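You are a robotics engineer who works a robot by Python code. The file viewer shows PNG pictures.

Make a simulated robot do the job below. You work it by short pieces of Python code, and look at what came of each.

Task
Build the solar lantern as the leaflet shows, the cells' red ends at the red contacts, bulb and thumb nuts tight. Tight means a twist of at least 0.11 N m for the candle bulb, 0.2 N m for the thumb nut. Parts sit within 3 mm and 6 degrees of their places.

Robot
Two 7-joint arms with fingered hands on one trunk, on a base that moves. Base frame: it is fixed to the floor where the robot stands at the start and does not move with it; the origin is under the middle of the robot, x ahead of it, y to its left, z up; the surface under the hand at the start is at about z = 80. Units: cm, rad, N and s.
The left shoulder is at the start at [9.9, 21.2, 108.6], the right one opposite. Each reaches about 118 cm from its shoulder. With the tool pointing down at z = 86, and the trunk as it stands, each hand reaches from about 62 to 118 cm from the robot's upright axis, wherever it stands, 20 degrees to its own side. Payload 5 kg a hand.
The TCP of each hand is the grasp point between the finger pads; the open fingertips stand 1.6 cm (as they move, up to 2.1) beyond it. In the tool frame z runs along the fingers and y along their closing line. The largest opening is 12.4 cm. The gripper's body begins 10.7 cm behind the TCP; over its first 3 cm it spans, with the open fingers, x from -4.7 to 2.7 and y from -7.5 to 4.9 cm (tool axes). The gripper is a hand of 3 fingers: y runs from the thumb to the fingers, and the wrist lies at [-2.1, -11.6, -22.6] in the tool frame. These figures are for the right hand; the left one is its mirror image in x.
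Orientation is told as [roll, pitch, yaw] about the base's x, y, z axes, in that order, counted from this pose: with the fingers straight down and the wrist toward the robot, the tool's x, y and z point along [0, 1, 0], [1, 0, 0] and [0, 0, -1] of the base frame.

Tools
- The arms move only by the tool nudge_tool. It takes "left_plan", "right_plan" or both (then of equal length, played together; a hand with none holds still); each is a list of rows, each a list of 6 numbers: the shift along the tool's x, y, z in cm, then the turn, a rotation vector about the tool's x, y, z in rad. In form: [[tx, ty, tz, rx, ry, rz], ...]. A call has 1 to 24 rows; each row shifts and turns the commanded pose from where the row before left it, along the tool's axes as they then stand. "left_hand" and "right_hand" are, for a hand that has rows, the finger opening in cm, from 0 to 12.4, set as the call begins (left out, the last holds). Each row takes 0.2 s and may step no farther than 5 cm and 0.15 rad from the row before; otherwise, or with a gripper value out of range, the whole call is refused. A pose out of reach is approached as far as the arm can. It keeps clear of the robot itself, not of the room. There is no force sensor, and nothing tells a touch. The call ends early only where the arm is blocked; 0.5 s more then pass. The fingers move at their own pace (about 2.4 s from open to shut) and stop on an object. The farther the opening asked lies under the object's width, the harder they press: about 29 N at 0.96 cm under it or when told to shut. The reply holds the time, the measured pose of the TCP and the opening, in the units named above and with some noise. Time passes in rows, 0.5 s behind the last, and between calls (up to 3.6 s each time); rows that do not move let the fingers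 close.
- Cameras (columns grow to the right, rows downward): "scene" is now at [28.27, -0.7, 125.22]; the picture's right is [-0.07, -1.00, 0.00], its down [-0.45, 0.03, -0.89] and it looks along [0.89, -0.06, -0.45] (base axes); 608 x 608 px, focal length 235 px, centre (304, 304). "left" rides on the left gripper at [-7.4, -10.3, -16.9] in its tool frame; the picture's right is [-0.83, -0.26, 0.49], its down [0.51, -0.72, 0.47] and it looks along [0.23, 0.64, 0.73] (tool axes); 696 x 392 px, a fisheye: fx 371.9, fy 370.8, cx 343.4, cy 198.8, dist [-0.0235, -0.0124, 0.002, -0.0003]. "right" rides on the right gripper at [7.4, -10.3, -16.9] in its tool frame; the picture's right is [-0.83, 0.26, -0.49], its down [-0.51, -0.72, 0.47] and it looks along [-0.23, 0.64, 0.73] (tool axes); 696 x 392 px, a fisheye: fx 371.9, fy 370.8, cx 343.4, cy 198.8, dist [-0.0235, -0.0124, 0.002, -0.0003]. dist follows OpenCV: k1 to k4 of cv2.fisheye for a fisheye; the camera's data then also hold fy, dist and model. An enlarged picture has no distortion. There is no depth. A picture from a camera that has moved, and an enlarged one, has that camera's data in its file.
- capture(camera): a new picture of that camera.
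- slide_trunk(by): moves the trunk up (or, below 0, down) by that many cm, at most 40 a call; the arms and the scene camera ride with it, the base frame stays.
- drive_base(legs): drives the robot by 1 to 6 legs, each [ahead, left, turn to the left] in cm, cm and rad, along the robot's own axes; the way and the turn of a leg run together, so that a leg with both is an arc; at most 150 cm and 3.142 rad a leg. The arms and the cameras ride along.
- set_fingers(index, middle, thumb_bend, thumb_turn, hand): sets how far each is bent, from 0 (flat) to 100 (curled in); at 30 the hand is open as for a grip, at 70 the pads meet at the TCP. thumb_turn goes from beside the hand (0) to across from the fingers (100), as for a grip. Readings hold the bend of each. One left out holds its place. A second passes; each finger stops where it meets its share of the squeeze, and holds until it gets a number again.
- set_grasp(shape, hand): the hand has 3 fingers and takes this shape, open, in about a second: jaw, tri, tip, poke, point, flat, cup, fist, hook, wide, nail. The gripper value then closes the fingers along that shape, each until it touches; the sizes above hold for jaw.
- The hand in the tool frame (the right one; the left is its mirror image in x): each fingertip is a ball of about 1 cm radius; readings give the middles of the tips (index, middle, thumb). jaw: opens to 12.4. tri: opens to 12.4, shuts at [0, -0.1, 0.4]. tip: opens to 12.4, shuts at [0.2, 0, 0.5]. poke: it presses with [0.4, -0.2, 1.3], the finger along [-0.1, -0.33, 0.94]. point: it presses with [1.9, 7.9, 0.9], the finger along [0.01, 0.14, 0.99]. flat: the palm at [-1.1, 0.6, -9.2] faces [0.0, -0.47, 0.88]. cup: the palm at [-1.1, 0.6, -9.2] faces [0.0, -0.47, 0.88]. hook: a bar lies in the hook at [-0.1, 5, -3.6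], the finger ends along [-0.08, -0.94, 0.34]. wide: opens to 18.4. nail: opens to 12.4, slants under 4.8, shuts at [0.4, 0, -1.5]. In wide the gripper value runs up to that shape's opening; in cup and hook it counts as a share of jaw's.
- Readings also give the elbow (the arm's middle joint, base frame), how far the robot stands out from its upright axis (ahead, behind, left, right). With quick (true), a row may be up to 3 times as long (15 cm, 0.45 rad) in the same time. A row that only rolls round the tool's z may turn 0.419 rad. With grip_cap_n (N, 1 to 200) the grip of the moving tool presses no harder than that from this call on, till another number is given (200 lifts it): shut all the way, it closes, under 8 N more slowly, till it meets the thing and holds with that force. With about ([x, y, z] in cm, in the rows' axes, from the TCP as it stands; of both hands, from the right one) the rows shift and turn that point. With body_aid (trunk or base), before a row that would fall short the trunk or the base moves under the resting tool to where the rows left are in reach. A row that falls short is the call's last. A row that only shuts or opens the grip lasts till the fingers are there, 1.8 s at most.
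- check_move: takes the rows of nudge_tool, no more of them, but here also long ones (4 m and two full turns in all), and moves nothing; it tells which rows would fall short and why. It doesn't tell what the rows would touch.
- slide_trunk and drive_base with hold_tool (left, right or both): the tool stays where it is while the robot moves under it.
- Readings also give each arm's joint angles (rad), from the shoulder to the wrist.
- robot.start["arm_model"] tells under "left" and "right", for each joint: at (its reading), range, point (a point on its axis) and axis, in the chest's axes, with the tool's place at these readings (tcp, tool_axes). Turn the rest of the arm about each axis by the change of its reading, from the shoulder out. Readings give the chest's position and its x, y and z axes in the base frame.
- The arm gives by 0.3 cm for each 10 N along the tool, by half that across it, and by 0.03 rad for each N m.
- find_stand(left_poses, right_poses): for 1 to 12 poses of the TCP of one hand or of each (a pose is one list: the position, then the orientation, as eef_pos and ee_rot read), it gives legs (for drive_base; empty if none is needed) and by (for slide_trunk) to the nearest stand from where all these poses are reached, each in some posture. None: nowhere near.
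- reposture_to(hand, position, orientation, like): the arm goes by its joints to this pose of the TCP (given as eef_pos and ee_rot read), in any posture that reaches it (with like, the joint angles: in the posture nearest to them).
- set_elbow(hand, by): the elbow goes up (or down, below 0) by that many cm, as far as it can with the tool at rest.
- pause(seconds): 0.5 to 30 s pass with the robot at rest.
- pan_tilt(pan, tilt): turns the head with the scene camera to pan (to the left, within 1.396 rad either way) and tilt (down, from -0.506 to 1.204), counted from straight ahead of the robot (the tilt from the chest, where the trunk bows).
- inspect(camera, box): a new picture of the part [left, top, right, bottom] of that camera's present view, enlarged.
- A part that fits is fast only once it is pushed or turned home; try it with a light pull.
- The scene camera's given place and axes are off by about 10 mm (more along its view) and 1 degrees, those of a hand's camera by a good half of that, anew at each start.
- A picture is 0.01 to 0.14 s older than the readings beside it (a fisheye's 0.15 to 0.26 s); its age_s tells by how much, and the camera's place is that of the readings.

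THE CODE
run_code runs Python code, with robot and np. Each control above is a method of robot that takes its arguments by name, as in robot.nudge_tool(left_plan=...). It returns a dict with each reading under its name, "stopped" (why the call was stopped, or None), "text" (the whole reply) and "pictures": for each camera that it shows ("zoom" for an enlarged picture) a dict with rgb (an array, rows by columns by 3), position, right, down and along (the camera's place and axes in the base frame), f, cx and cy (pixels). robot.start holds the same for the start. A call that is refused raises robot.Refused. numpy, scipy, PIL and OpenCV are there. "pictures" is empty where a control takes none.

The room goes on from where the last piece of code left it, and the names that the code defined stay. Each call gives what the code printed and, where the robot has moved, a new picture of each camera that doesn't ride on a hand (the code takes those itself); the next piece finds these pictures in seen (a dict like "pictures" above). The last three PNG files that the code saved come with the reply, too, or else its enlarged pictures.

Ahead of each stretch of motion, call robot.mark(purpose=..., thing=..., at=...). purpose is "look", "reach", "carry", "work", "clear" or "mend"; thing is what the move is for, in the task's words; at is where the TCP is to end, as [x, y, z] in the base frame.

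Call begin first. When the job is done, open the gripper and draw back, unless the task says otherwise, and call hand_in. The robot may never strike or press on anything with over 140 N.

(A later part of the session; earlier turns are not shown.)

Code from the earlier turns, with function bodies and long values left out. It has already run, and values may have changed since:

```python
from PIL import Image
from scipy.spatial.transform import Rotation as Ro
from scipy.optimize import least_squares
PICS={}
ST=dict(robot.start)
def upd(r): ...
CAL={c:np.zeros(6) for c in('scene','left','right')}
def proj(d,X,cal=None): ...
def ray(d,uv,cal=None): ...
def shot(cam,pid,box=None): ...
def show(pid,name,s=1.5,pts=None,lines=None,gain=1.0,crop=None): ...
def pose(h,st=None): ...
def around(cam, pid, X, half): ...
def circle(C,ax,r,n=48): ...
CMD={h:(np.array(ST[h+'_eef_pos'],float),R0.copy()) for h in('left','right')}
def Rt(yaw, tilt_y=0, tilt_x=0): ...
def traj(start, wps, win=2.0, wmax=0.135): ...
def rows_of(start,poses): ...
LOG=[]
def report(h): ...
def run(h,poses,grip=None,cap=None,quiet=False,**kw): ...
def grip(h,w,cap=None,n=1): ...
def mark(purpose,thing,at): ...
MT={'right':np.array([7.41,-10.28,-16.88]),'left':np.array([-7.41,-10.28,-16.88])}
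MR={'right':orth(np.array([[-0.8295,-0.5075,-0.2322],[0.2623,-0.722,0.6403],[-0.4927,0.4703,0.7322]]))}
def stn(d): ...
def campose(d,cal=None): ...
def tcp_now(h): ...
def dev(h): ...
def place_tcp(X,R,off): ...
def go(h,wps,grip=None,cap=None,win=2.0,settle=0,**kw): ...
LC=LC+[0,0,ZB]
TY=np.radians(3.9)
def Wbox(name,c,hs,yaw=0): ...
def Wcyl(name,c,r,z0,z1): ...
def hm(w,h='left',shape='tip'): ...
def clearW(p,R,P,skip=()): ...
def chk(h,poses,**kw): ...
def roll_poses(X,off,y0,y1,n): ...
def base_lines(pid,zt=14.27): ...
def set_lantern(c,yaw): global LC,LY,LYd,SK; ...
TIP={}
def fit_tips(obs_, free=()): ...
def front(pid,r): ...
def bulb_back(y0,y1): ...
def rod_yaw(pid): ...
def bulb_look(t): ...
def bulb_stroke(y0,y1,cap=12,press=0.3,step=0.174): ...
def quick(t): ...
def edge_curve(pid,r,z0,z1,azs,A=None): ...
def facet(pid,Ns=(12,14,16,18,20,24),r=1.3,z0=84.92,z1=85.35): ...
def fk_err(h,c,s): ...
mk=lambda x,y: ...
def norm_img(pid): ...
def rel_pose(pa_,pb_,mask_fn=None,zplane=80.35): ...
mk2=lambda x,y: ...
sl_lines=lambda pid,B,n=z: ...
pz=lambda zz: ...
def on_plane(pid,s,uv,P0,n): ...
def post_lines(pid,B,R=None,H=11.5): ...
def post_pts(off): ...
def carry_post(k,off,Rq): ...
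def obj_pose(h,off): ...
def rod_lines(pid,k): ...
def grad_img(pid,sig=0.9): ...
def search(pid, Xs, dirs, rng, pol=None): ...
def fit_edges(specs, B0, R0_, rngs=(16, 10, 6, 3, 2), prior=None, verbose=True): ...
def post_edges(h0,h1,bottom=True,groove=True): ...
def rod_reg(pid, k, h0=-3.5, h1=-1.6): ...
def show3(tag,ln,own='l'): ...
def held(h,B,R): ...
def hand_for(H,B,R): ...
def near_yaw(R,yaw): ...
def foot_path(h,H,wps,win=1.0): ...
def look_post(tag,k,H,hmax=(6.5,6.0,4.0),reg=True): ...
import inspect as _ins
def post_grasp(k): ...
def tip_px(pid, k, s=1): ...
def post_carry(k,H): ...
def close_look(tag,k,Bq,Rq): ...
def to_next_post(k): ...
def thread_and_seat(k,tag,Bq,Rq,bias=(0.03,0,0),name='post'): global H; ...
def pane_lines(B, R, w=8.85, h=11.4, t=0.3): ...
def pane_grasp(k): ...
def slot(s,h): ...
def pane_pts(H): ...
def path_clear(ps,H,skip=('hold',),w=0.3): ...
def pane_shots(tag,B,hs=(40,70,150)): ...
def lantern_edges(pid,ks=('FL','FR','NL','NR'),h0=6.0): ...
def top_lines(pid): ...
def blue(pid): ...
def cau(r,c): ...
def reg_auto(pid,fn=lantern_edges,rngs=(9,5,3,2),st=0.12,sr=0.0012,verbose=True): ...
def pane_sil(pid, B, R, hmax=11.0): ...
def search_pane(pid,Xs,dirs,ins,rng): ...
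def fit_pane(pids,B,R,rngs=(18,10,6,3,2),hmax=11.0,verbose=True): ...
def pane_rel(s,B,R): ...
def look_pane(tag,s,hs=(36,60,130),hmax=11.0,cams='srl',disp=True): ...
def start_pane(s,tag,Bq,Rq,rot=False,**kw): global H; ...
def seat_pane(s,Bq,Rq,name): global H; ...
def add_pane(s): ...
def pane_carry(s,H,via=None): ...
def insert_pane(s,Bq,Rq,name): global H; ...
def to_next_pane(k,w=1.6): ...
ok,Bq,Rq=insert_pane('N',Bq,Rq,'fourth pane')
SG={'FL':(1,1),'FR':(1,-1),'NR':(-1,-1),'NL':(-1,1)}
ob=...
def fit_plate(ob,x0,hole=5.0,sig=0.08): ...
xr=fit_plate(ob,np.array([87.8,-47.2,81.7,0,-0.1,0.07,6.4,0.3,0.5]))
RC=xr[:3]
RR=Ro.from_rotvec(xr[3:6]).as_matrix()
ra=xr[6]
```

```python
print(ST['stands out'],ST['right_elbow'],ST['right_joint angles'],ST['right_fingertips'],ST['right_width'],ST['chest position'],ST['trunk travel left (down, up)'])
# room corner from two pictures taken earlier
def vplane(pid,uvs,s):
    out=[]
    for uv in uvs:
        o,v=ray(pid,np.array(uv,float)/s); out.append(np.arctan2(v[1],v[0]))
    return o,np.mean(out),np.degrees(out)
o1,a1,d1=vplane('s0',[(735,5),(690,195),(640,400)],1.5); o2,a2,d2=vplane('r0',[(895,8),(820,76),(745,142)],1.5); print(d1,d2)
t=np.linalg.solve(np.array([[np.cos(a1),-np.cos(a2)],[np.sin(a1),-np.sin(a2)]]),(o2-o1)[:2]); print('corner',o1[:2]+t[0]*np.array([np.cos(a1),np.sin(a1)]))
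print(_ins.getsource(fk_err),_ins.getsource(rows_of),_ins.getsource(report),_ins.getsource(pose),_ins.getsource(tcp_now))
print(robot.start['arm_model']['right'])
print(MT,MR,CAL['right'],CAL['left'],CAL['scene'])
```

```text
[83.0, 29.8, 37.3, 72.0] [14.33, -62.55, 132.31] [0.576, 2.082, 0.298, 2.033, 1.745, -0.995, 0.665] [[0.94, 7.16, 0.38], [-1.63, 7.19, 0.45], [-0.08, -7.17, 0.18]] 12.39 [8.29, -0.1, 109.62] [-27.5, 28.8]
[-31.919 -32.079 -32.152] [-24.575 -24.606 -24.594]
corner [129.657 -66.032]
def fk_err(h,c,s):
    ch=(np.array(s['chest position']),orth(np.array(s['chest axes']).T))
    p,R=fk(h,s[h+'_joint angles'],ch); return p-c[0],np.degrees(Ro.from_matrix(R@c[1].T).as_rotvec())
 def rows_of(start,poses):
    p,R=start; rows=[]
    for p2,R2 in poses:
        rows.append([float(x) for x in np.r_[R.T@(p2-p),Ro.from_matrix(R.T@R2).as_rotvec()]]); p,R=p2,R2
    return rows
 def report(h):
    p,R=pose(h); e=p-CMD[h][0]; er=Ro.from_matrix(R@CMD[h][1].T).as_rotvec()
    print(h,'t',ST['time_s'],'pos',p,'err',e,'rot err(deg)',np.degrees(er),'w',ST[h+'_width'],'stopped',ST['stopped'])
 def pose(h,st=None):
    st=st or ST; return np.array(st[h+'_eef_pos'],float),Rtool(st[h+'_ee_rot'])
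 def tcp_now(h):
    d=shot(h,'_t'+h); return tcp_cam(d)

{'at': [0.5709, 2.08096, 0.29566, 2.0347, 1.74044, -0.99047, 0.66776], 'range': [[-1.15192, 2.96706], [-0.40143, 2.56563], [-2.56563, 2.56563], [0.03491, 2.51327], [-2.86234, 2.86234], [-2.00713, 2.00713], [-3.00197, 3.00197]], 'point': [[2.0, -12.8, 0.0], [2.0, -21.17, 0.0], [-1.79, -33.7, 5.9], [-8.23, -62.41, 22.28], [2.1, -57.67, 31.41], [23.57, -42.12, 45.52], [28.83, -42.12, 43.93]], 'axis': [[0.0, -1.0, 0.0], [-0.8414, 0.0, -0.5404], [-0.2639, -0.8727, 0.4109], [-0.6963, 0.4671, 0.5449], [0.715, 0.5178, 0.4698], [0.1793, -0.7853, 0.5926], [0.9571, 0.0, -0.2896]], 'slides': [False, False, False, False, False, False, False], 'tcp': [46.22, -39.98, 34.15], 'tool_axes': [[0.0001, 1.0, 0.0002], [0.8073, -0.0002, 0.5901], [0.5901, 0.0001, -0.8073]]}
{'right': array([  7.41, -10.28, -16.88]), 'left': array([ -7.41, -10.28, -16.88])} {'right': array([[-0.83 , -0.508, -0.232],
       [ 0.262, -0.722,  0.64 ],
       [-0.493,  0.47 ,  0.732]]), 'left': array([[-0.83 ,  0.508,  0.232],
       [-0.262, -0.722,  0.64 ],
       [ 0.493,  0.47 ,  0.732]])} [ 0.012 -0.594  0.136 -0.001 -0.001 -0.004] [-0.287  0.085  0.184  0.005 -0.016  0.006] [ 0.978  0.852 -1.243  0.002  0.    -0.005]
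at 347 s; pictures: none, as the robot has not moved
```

```python
def run2(pl,pr,gl=None,gr=None,cap=None,quiet=False):
    n=max(len(pl),len(pr)); pl=list(pl)+[pl[-1]]*(n-len(pl)); pr=list(pr)+[pr[-1]]*(n-len(pr))
    for i in range(0,n,24):
        a=dict(left_plan=rows_of(CMD['left'],pl[i:i+24]),right_plan=rows_of(CMD['right'],pr[i:i+24]))
        if i==0:
            if gl is not None: a['left_hand']=float(gl)
            if gr is not None: a['right_hand']=float(gr)
            if cap is not None: a['grip_cap_n']=float(cap)
        r=upd(robot.nudge_tool(**a))
        for h,p_ in(('left',pl),('right',pr)): q=p_[i:i+24][-1]; CMD[h]=(q[0].copy(),q[1].copy()); LOG.append((h,CMD[h],dict(ST)))
        if r['stopped']:
            print(r['text']); CMD['left']=pose('left'); CMD['right']=pose('right'); break
    if not quiet: report('left'); report('right')
    return r
def wall_y(x): return -72+(x-46)*0.068
def elbow_out(p,R):
    Sh=np.array([9.9,-21.2,108.6]); Wr=p+R@np.array([-2.1,-11.6,-22.6]); d=np.linalg.norm(Wr-Sh); a=(48.1**2-44.1**2+d*d)/(2*d); r=np.sqrt(max(0,48.1**2-a*a)); ax=(Wr-Sh)/d; c=Sh+a*ax
    n=np.array([0.068,-1,0]); n=n-ax*(n@ax); n/=np.linalg.norm(n); E=c+r*n
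    return round(d,1),round(E[1]-wall_y(E[0])-9.5,1),round(Wr[1]-wall_y(Wr[0])-6.5,1)
print(CMD['right'],pose('right'))
# tray things
Wbox('frame',[82.4,-30.42,81.2],[6.25,6.25,0.75],TY); Wbox('panel',[97,-31,81.3],[4.2,4.2,1.2],TY)
NUT={'1':np.array([101.26,-42.16,81.85]),'2':np.array([97.12,-45.43,81.85]),'3':np.array([99,-51,81.85]),'4':np.array([75.2,-54.9,81.85])}
for k,v in NUT.items(): Wcyl('nut'+k,v,1.35,80.4,82.0)
Mg=np.array([[-1.,0,0],[0,1,0],[0,0,-1]])     # tool axes in the plate's axes, hand turned +90
Rr=RR@Mg; WP=np.array([0,0,0.15])
gr_=place_tcp(RC+RR@[0.5,0,-0.24],Rr,WP); print(gr_,Rr)
wR=[(np.array([76,-35,105.]),Rt(25),3.6),(np.array([85,-42,96.]),Rt(70),3.6),(gr_+[0,0,6.5],Rr,3.0)]
pr=traj(CMD['right'],wR); print(len(pr),[elbow_out(*q) for q in [CMD['right']]+pr]); chk('right',pr+[(gr_,Rr)])
p,Rh=CMD['left']
Rpark=Rt(-28,0,22)
wL=[(p+[0,0,2.5],None,1.8),(p*[1,1,0]+[0,0,98.6],None,3.5),(p*[1,1,0]+[-1,4,100.8],None,4.0),(np.array([72,19,106.]),Rpark,4.5)]
pl=traj(CMD['left'],wL); P=hm(1.5,shape='jaw'); print(len(pl),[min(v[0] for v in clearW(p_,R,P).values()) for p_,R in pl]); chk('left',pl)
def cam_of(h,p,R):
    d=dict(PICS['_t'+h] if '_t'+h in PICS else shot(h,'_t'+h)); d['pos']=p+R@MT[h]; d['R']=R@MR[h]; return d
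dd=cam_of('left',*pl[-1]); print(dd['pos'],Rpark,[np.round(proj(dd,TIP[k])) for k in TIP],np.round(proj(dd,LC)),np.round(proj(dd,pl[-1][0])))
```

```text
(array([ 65.72, -40.01, 110.12]), array([[ 0.,  1.,  0.],
       [ 1.,  0.,  0.],
       [ 0.,  0., -1.]])) (array([ 65.83, -39.94, 110.08]), array([[ 0.001,  1.   ,  0.001],
       [ 1.   , -0.001, -0.   ],
       [-0.   ,  0.001, -1.   ]]))
[ 88.032 -47.127  81.746] [[-0.991 -0.067  0.112]
 [-0.067  0.998  0.005]
 [-0.112 -0.003 -0.994]]
15 [(np.float64(54.5), np.float64(-3.1), np.float64(22.8)), (np.float64(55.0), np.float64(-3.0), np.float64(22.8)), (np.float64(56.6), np.float64(-2.6), np.float64(22.6)), (np.float64(58.9), np.float64(-2.0), np.float64(22.5)), (np.float64(61.4), np.float64(-1.3), np.float64(22.2)), (np.float64(64.0), np.float64(-0.7), np.float64(21.1)), (np.float64(66.7), np.float64(-0.3), np.float64(18.8)), (np.float64(69.5), np.float64(0.2), np.float64(16.5)), (np.float64(72.5), np.float64(0.9), np.float64(14.3)), (np.float64(75.5), np.float64(1.8), np.float64(12.3)), (np.float64(78.6), np.float64(3.1), np.float64(10.4)), (np.float64(81.2), np.float64(4.3), np.float64(8.7)), (np.float64(83.1), np.float64(5.3), np.float64(7.0)), (np.float64(85.0), np.float64(6.5), np.float64(5.5)), (np.float64(86.5), np.float64(7.6), np.float64(4.3)), (np.float64(87.0), np.float64(8.0), np.float64(3.9))]
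every row is in reach
right fingertips at the last pose, as now bent (base frame): [[86.7, -40.1, 81.2], [89.2, -39.8, 81.4], [88.5, -54.3, 81.6]]
12 [0.4, 0.41, 2.08, 2.46, 3.23, 5.2, 8.48, 12.33, 16.16, 19.26, 19.64, 19.82]
every row is in reach
left fingertips at the last pose, as now bent (base frame): [[72.0, 18.1, 105.0], [73.3, 20.3, 105.1], [71.1, 19.6, 105.9]]
[ 65.689  13.963 125.502] [[ 0.469  0.819 -0.331]
 [ 0.883 -0.435  0.176]
 [ 0.    -0.375 -0.927]] [array([494.,   9.]), array([506., -54.]), array([398.,  -4.]), array([420., -63.])] [468.  39.] [345. 276.]
at 347 s; pictures: scene
```

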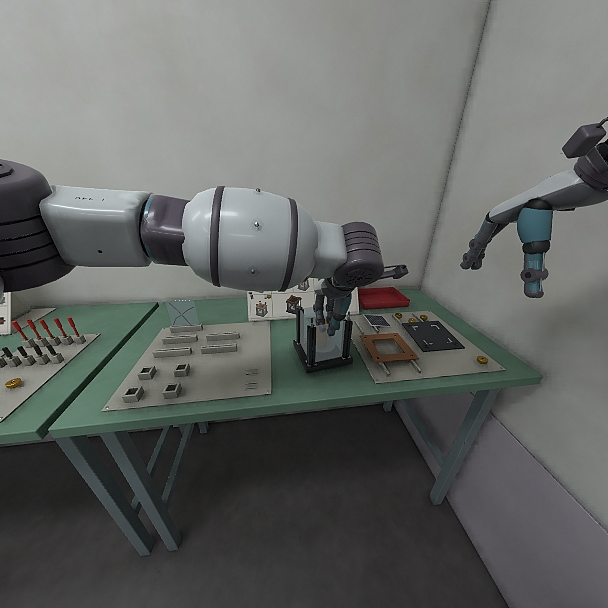

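```python
for pos,yaw,tx in(([72,19,106],-35,-25),([74,18,106],-42,-28),([76,17,105],-50,-28),([78,16,106],-55,-22),([80,16,105],-58,-26)):
    R=Rt(yaw,0,tx); dd=cam_of('left',np.array(pos,float),R); print(pos,yaw,tx,np.round(dd['pos'],1),[np.round(proj(dd,TIP[k])) for k in TIP],np.round(proj(dd,LC)))
show('_tleft','a.png',s=1.5)
```

```text
[72, 19, 106] -35 -25 [ 54.3  22.4 117. ] [array([536., 140.]), array([547.,  96.]), array([462., 154.]), array([484., 112.])] [542. 206.]
[74, 18, 106] -42 -28 [ 56.4  23.9 116.1] [array([529., 156.]), array([535., 114.]), array([453., 177.]), array([471., 135.])] [534. 227.]
[76, 17, 105] -50 -28 [ 59.4  25.3 115.1] [array([512., 157.]), array([511., 118.]), array([434., 184.]), array([447., 143.])] [516. 232.]
[78, 16, 106] -55 -22 [ 62.8  24.7 117.8] [array([503., 152.]), array([495., 110.]), array([423., 182.]), array([429., 137.])] [502. 223.]
[80, 16, 105] -58 -26 [ 64.9  26.2 115.7] [array([514., 153.]), array([502., 116.]), array([432., 188.]), array([435., 147.])] [512. 233.]
at 347 s; pictures: a.png
```

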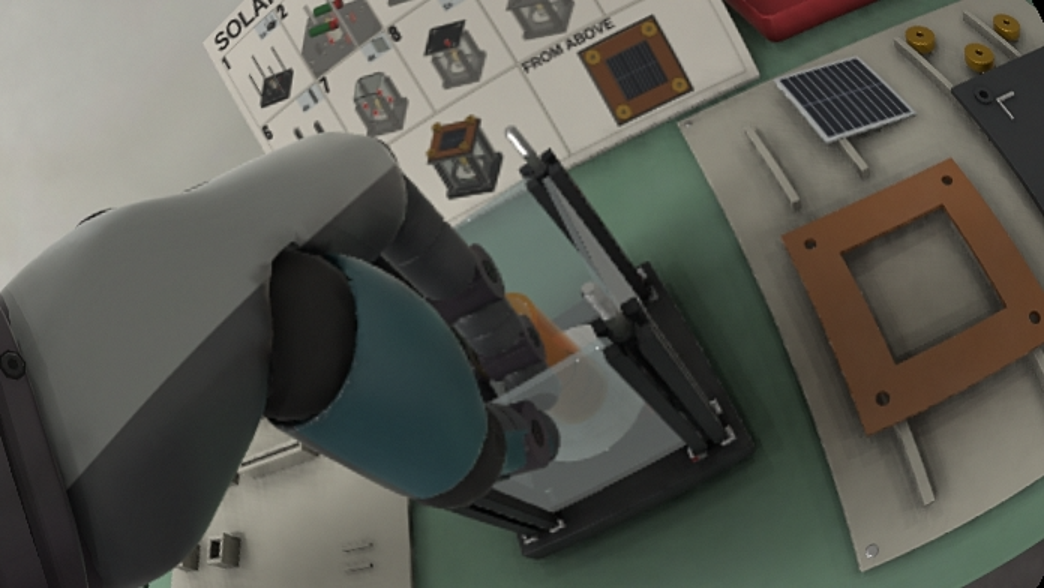

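```python
p,Rh=CMD['left']; Rpark=Rt(-55,0,-24); Ppark=np.array([79,14,105.])
wL=[(p+[0,0,2.5],None,1.8),(p*[1,1,0]+[0,0,98.6],None,3.5),(p*[1,1,0]+[-0.5,3,100.8],None,4.0),(Ppark,Rpark,4.5)]
pl=traj(CMD['left'],wL); P=hm(1.5,shape='jaw'); print(len(pl),[min(v[0] for v in clearW(p_,R,P).values()) for p_,R in pl]); rl=chk('left',pl)
wR=[(np.array([76,-35,106.]),Rt(15),3.4),(np.array([85,-41.5,97.]),Rt(65),3.6),(gr_+[0,0,5.5],Rr,3.0)]
pr=traj(CMD['right'],wR); print(len(pr)); rr=chk('right',pr)
assert 'every row' in rl['text'] and 'every row' in rr['text']
mark('reach','roof plate',gr_)
upd(robot.set_grasp(shape='wide',hand='right')); print(ST['right_fingertips'],ST['right_width'])
mark('clear','fourth pane',Ppark)
run('left',[CMD['left']],grip=1.5,quiet=True)
mark('reach','roof plate',gr_)
n=max(len(pl),len(pr)); pl+=[pl[-1]]*(n-len(pl))
run2(pl[:7],pr[:7],gr=15.2); print(ST['stands out'],ST['right_elbow'])
E=ST['right_elbow']; print('elbow gap',E[1]-wall_y(E[0])-9.5)
if E[1]-wall_y(E[0])-9.5>1.5:
    run2(pl[7:],pr[7:]+[pr[-1]]); print(ST['stands out'],ST['right_elbow'],ST['right_fingertips'],ST['right_width'])
def plate_lines(C,R,a=6.75,t=0.45,hb=0.3,rh=0.35):
    P=lambda u,v,w:C+R@np.array([u,v,w])
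    return [[P(a,a,w),P(a,-a,w),P(-a,-a,w),P(-a,a,w),P(a,a,w)] for w in(0,-t)]+[circle(P(5*u,5*v,hb),R[:,2],rh,24) for u,v in SG.values()]
around('right','rg6',RC,170); show('rg6','c.png',s=1.5,gain=1.4,lines=plate_lines(RC,RR))
around('scene','sg6',RC+[0,0,3],48); show('sg6','a.png',s=1.7,gain=1.4,lines=plate_lines(RC,RR))
shot('left','l0'); show('l0','b.png',s=1.5,lines=top_lines('l0'))
```

```text
15 [0.4, 0.41, 2.07, 2.76, 3.1, 3.63, 5.12, 7.2, 9.12, 10.71, 12.46, 14.39, 16.45, 17.83, 17.81]
every row is in reach
left fingertips at the last pose, as now bent (base frame): [[78.8, 12.9, 104.7], [80.8, 14.2, 104.8], [78.6, 14.7, 104.2]]
16
every row is in reach
right fingertips at the last pose, as now bent (base frame): [[86.7, -40.1, 86.7], [89.2, -39.8, 86.9], [88.5, -54.3, 87.1]]
[[0.92, 9.94, -1.79], [-1.55, 9.98, -1.69], [-0.16, -10.18, -1.8]] 17.69
left t 351.4 pos [ 77.32  -2.78 101.68] err [-0.105  0.054 -0.219] rot err(deg) [ 0.054 -0.135 -0.241] w 1.57 stopped None
right t 351.4 pos [ 79.4  -37.34 102.66] err [ 0.068  0.067 -0.008] rot err(deg) [ 0.095 -0.143  0.12 ] w 15.14 stopped None
[89.6, 29.7, 51.3, 69.7] [28.94, -60.47, 127.76]
elbow gap 3.1900799999999947
left t 353.7 pos [ 78.84  14.16 104.94] err [-0.16  0.16 -0.06] rot err(deg) [-0.044 -0.35  -0.059] w 1.57 stopped None
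right t 353.7 pos [ 88.13 -47.08  87.23] err [ 0.098  0.047 -0.016] rot err(deg) [0.25  0.203 0.025] w 15.15 stopped None
[93.0, 29.8, 68.9, 68.5] [44.81, -53.63, 113.71] [[0.89, 8.51, -0.5], [-1.61, 8.6, -0.44], [0.03, -8.69, -0.64]] 15.15
at 354 s; pictures: scene, c.png, a.png, b.png
```

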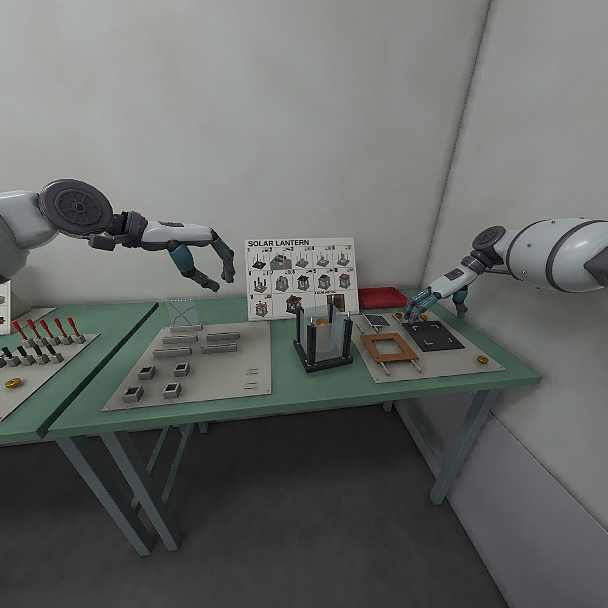

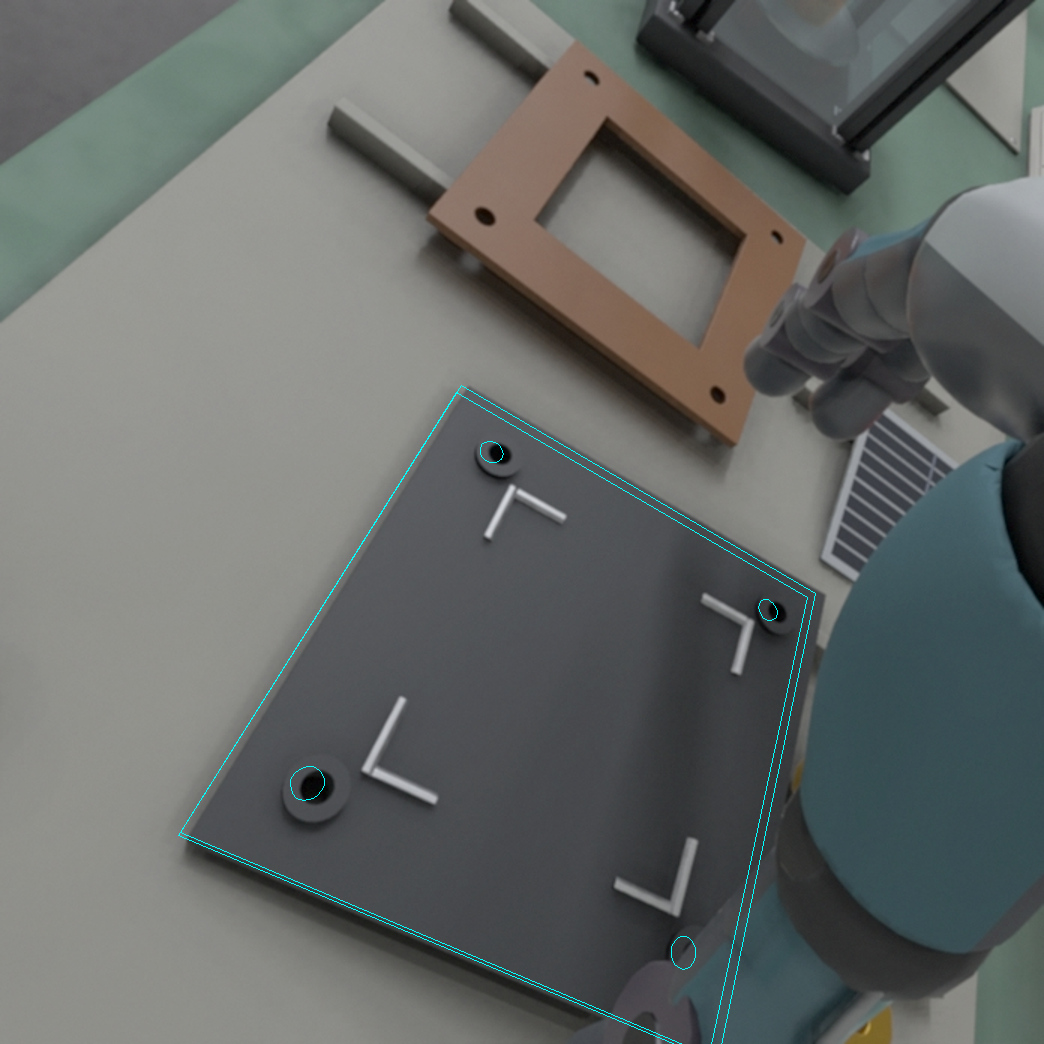

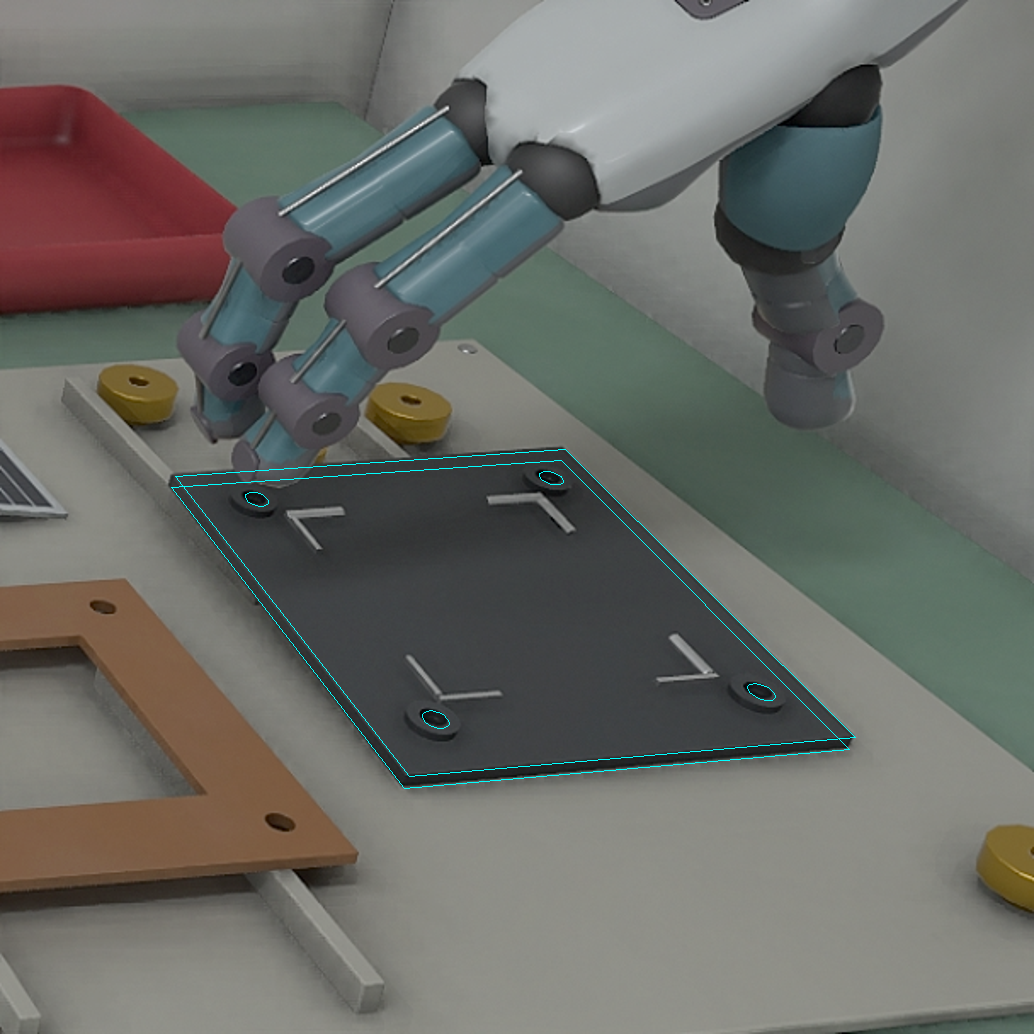

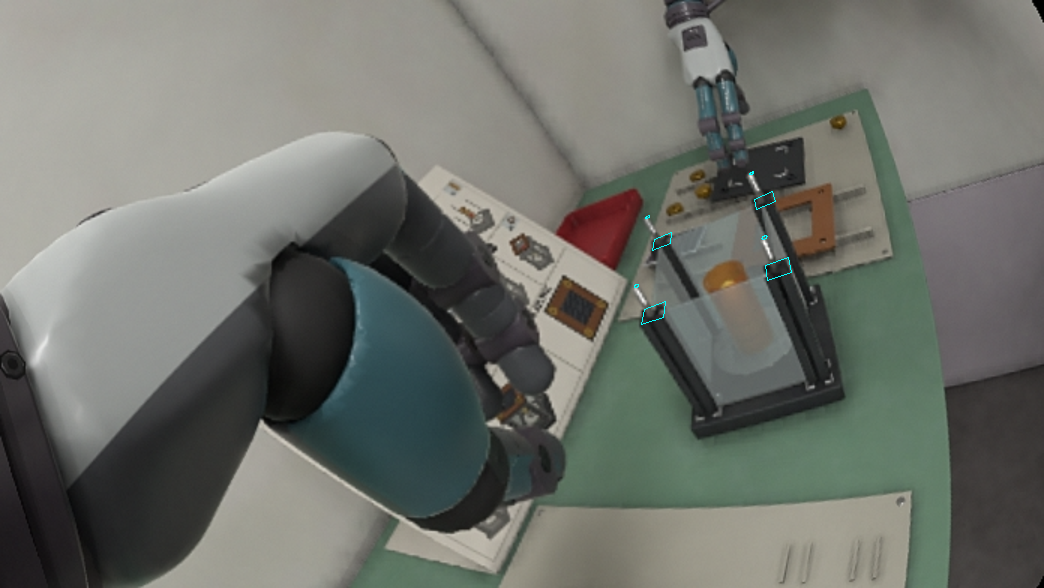

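```python
gr_=gr_+[0,0,-0.03]
go('right',[(gr_+[0,0,1.2],None,1.8),(gr_,None,0.7)],win=1.0); dev('right')
grip('right',12.0,cap=18,n=1); dev('right')
around('right','rg6',RC,190); show('rg6','c.png',s=1.5,gain=1.4,lines=plate_lines(RC,RR))
around('scene','sg6',RC+[0,0,1],40); show('sg6','a.png',s=1.7,gain=1.4,lines=plate_lines(RC,RR))
around('left','lg6',RC+[0,0,1],45); show('lg6','b.png',s=1.5,gain=1.4,lines=plate_lines(RC,RR))
```

```text
right t 355.1 pos [ 88.12 -47.1   81.7 ] err [ 0.088  0.027 -0.016] rot err(deg) [ 0.154 -0.091 -0.147] w 15.15 stopped None
  dev right [ 87.967 -47.084  81.831] off [-0.065  0.042  0.116] [ 0.092  0.037 -0.089]
right t 356.4 pos [ 88.06 -47.1   81.9 ] err [0.028 0.027 0.184] rot err(deg) [ 0.387 -0.133 -0.032] w 13.05 stopped None
  tips [[0.86, 7.38, 0.29], [-1.56, 7.44, 0.36], [0.03, -7.71, -0.13]] bend [29.0, 29.0, 38.0, 97.0]
  dev right [ 88.139 -47.029  81.911] off [0.107 0.098 0.195] [ 0.478 -0.072 -0.101]
at 356 s; pictures: scene, c.png, a.png, b.png
```

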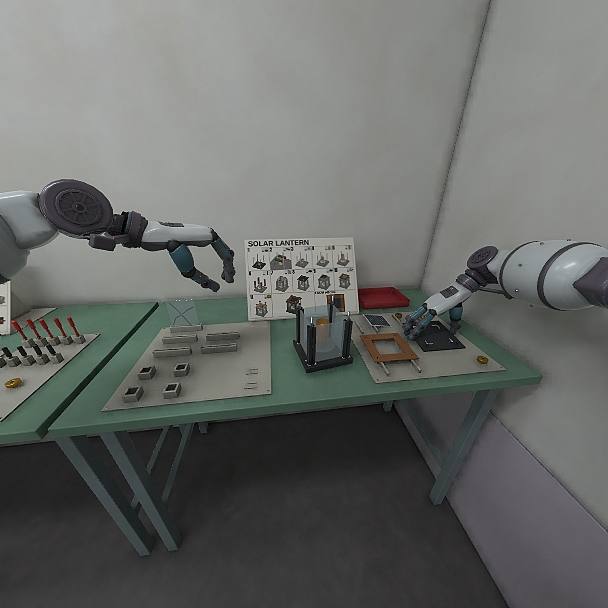

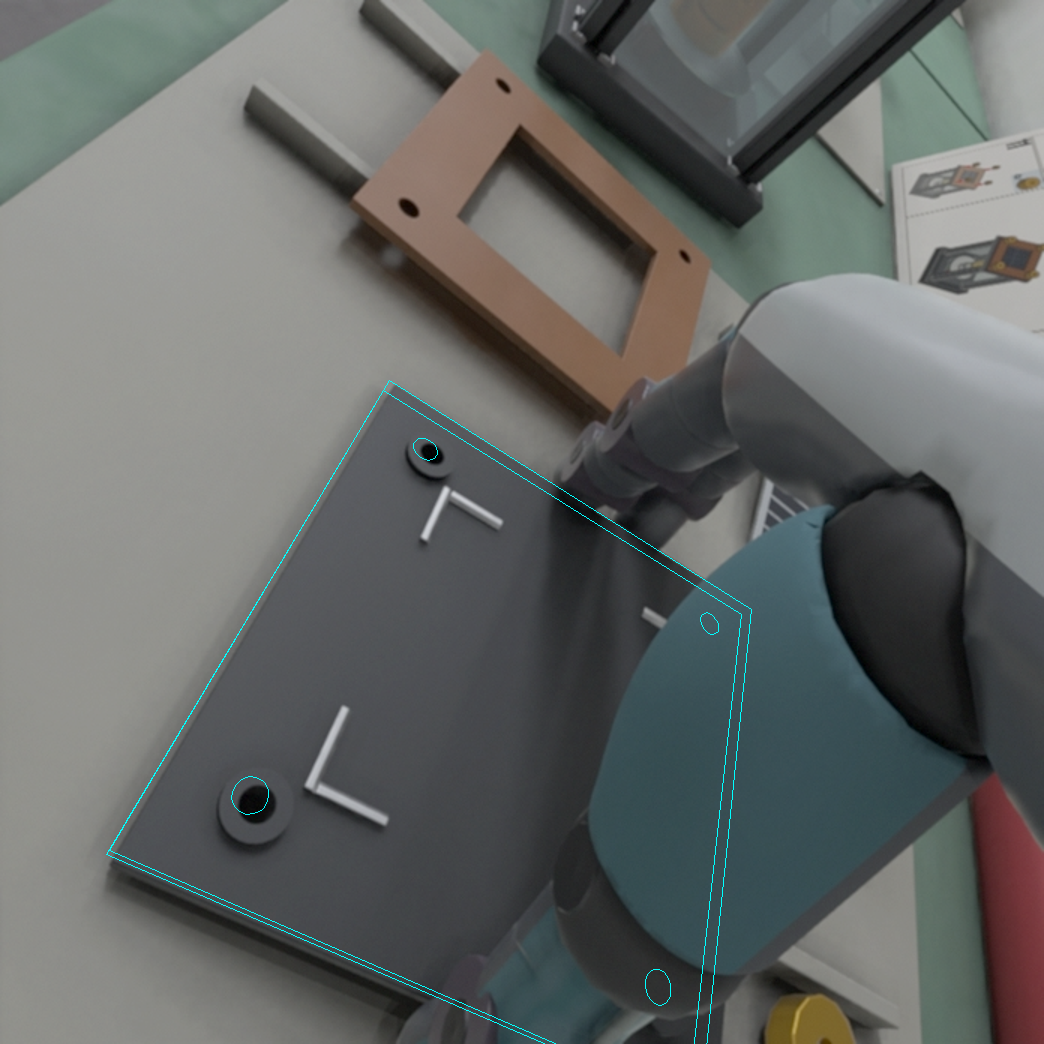

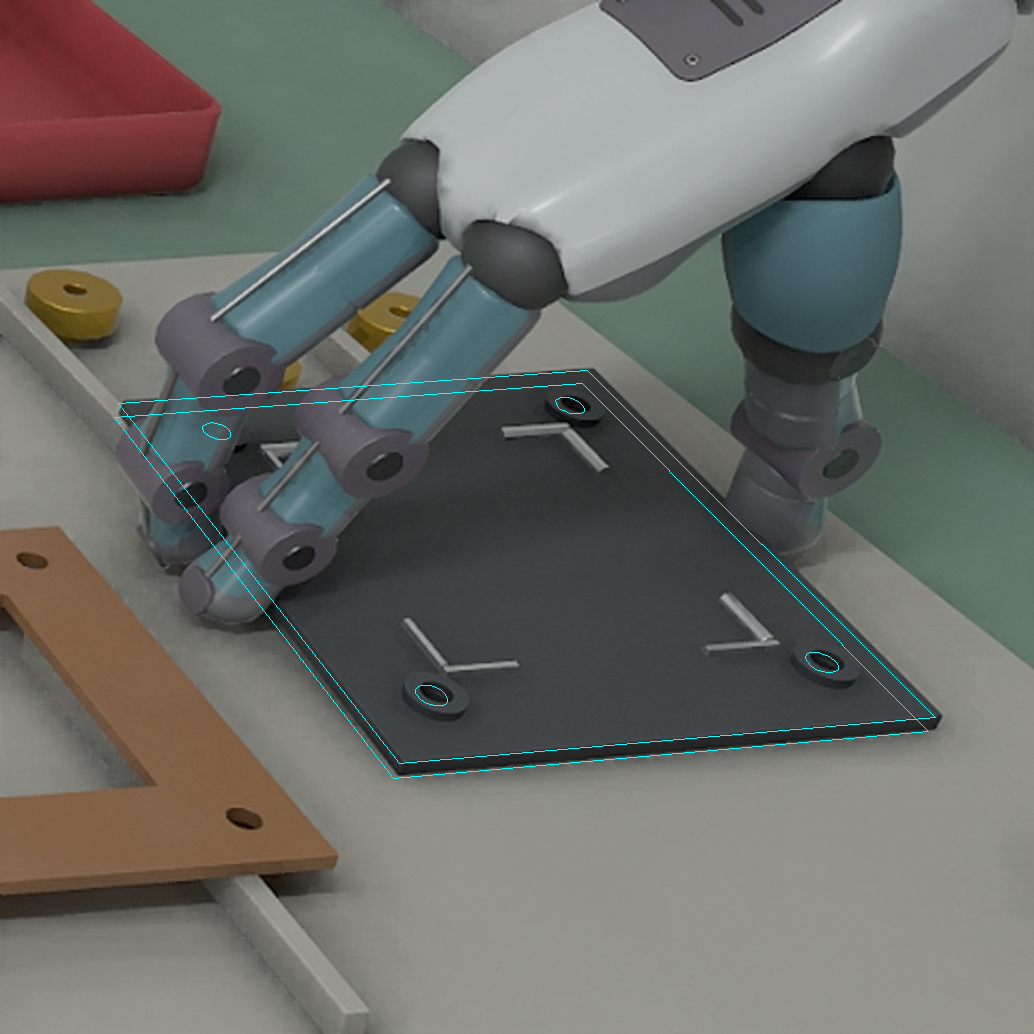

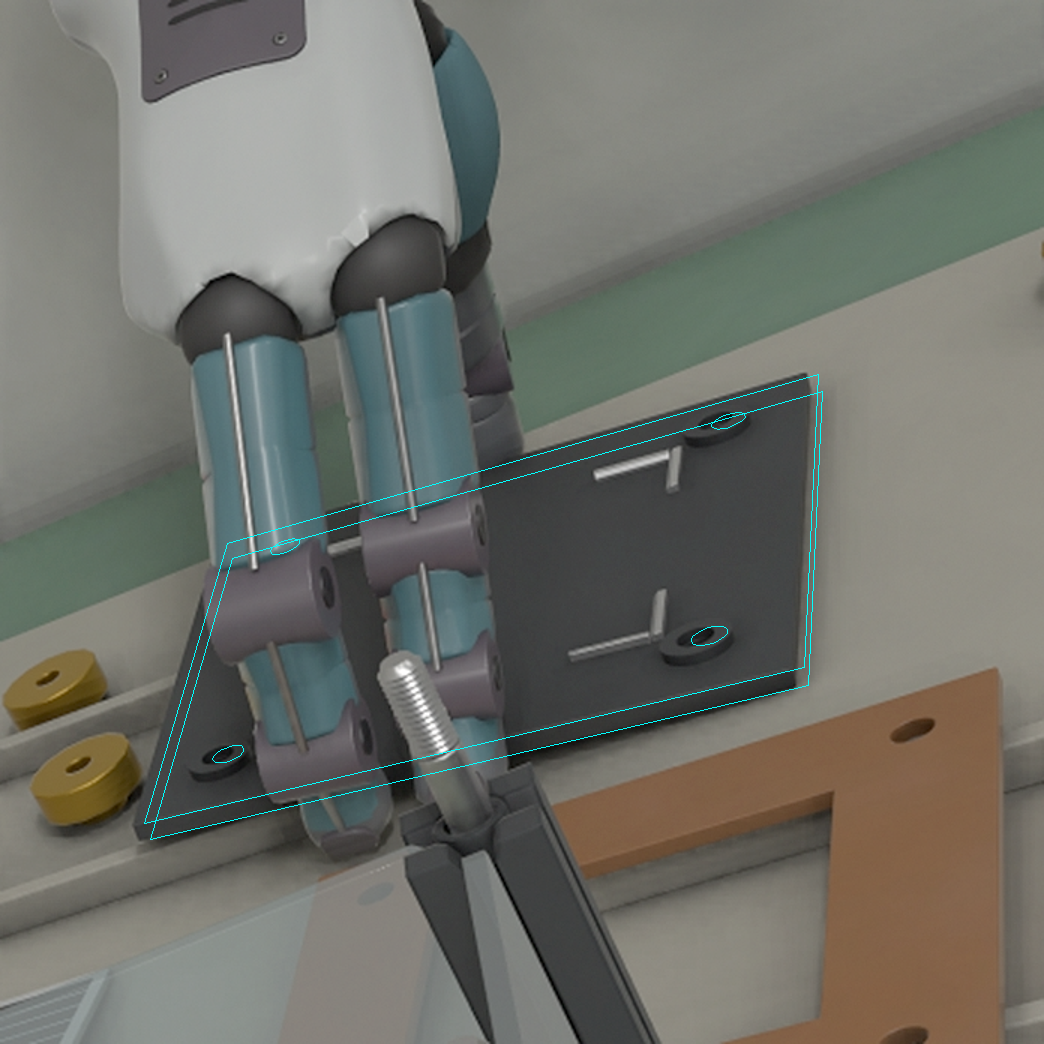

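```python
HR=held('right',RC+[0.08,-0.06,-0.15],RR)
p,Rh=CMD['right']
mark('carry','roof plate',LC+[0,0,15.5])
run('right',[(p+[0,0,dz],Rh) for dz in(0.25,0.6,1.0,1.3,1.3)]); print(ST['right_fingertips'],ST['right_bend'])
C,R=CMD['right'][0]+CMD['right'][1]@HR[0],CMD['right'][1]@HR[1]
around('scene','sg6',RC+[0,0,1],40); show('sg6','a.png',s=1.7,gain=1.4,lines=plate_lines(C,R))
around('left','lg6',RC+[0,0,1],45); show('lg6','b.png',s=1.5,gain=1.4,lines=plate_lines(C,R))
around('right','rg6',RC,190); show('rg6','c.png',s=1.5,gain=1.4,lines=plate_lines(C,R))
```

```text
right t 357.7 pos [ 87.96 -47.04  83.05] err [-0.072  0.087  0.034] rot err(deg) [ 0.048 -0.213 -0.204] w 13.01 stopped None
[[0.86, 7.38, 0.29], [-1.56, 7.44, 0.36], [-0.06, -7.69, -0.05]] [29.0, 29.0, 38.0, 97.0]
at 358 s; pictures: scene, a.png, b.png, c.png
```

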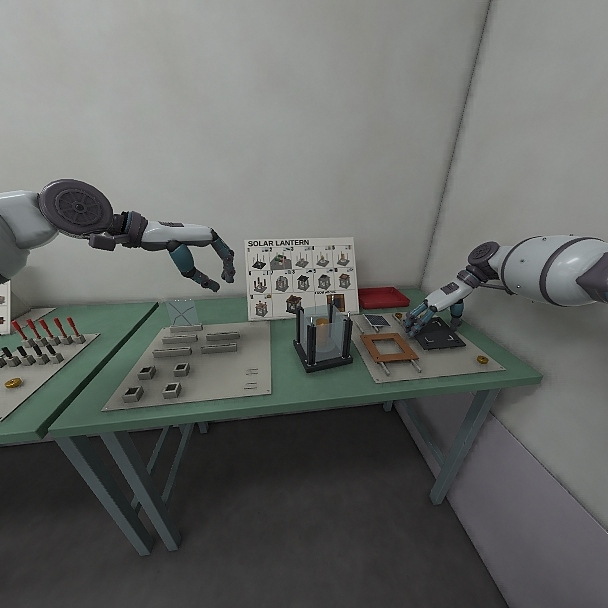

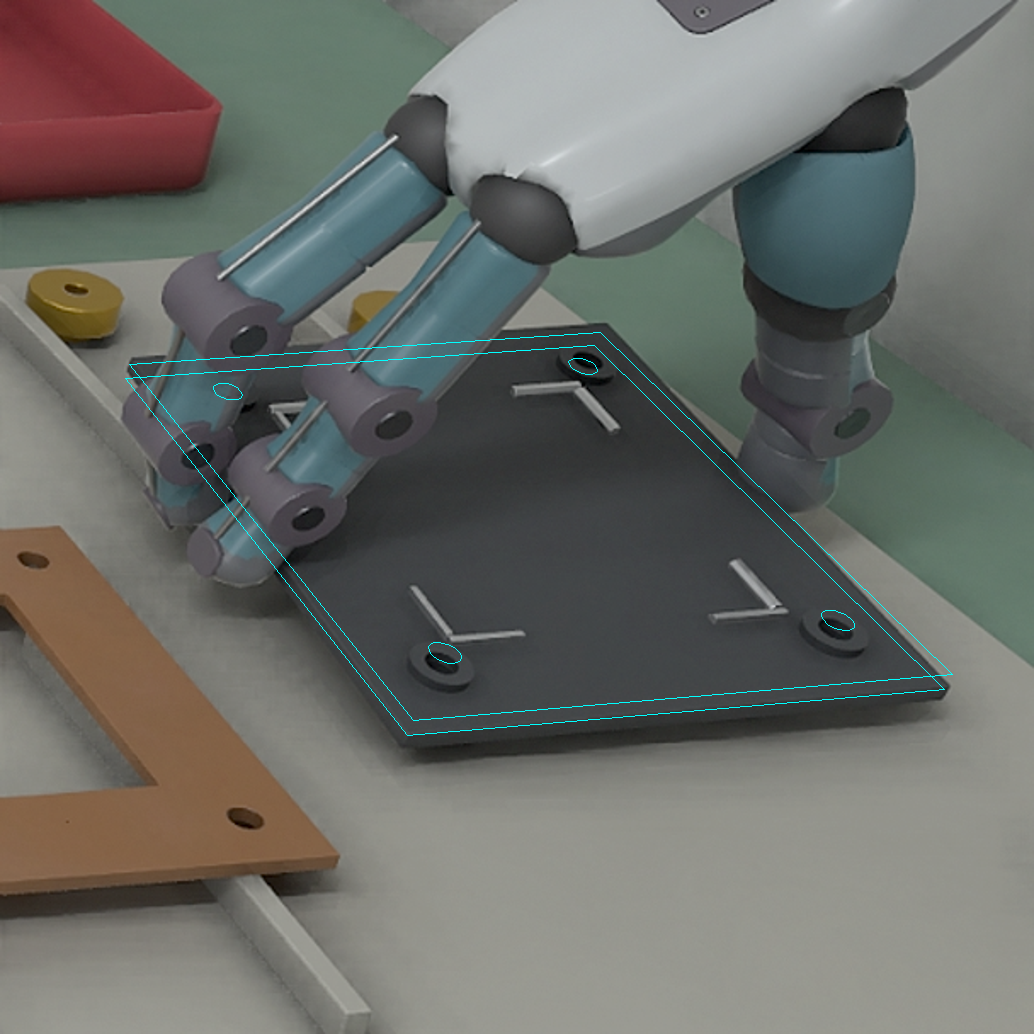

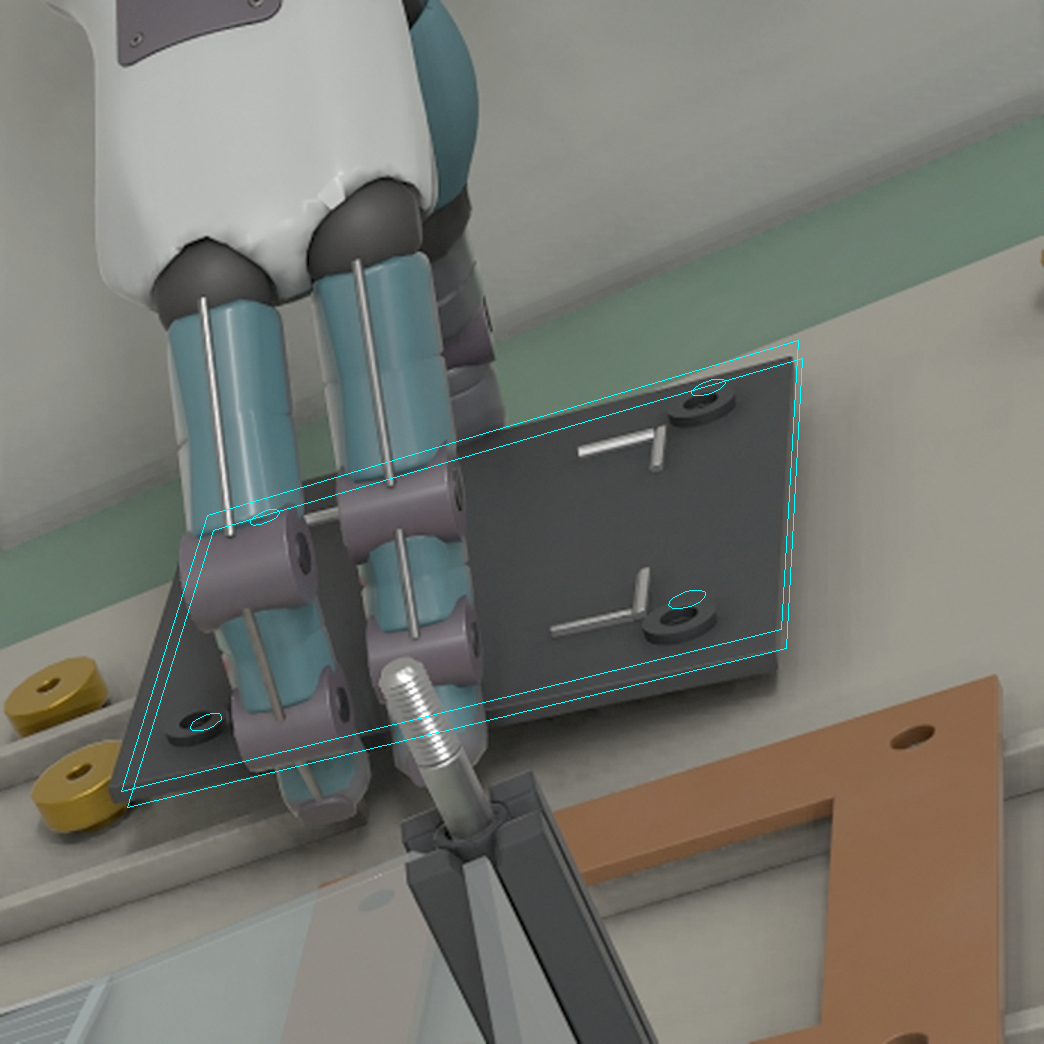

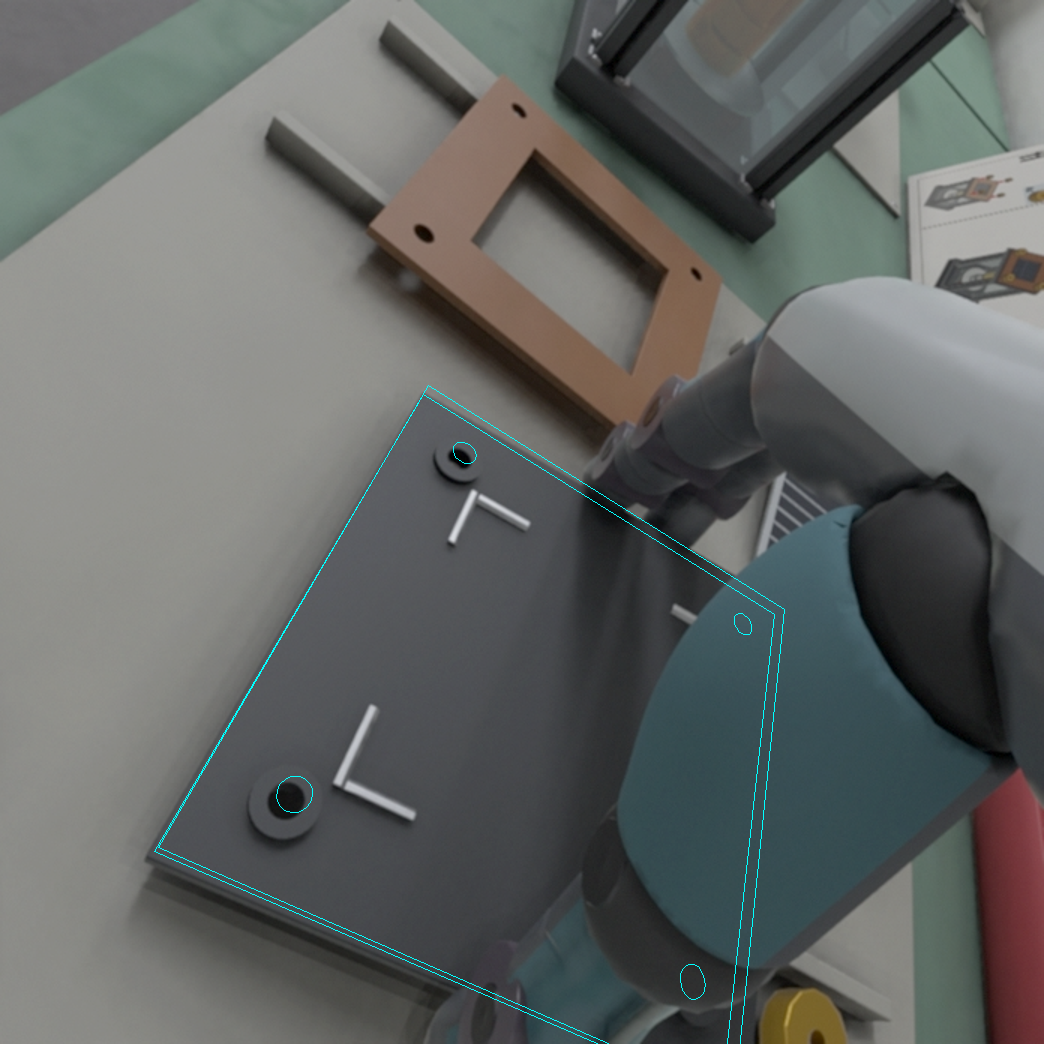

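```python
def plate_edges(a,t,dark=True,skip=()):
    def fn(pid,C,R):
        o=R.T@(campose(PICS[pid])[0]-C); out=[]
        for ax in(0,1):
            for sg in(-1,1):
                w=-t if sg*o[ax]>a else 0; P=lambda s:[sg*a,s,w] if ax==0 else [s,sg*a,w]
                dk=np.array([-sg,0,0] if ax==0 else [0,-sg,0],float) if w==0 else np.array([0,0,1.])
                for s0,s1 in((-a+0.2,-2.6),(2.6,a-0.2)) if ax==1 else ((-a+0.2,-0.2),(0.2,a-0.2)): out.append((P(s0),P(s1),dk if dark else None,12))
        return out
    return fn
fnR=plate_edges(6.76,0.45)
C1,R1=fit_edges([(c+'g6',fnR) for c in 'slr'],C,R); print(held('right',C1,R1))
around('scene','sg7',RC+[0,0,1],40); around('left','lg7',RC+[0,0,1],45); around('right','rg7',RC,190)
C2,R2=fit_edges([(c+'g7',fnR) for c in 'slr'],C1,R1); print(ST['time_s'])
a,b=PICS['rg6']['rgb'].astype(float),PICS['rg7']['rgb'].astype(float); print(np.abs(a-b).mean(),PICS['rg6'].get('age_s'),PICS['rg7'].get('age_s'))
Image.fromarray(np.clip(128+3*(b-a),0,255).astype(np.uint8)).save('c.png')
a,b=PICS['sg6']['rgb'].astype(float),PICS['sg7']['rgb'].astype(float); Image.fromarray(np.clip(128+3*(b-a),0,255).astype(np.uint8)).save('b.png')
show('sg7','a.png',s=1.7,gain=1.4,lines=plate_lines(C2,R2))
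```

```text
fit B [ 87.916 -47.307  82.839] tilt [-9.02  0.24] yaw 3.63 n 140 med 0.13
(array([ 0.147, -0.171,  0.162]), array([[-0.999, -0.004,  0.045],
       [-0.004,  1.   ,  0.012],
       [-0.045,  0.012, -0.999]]))
fit B [ 87.916 -47.306  82.839] tilt [-9.03  0.24] yaw 3.64 n 141 med 0.11
357.7
3.790953780772449 0.232 0.232
at 358 s; pictures: c.png, b.png, a.png
```

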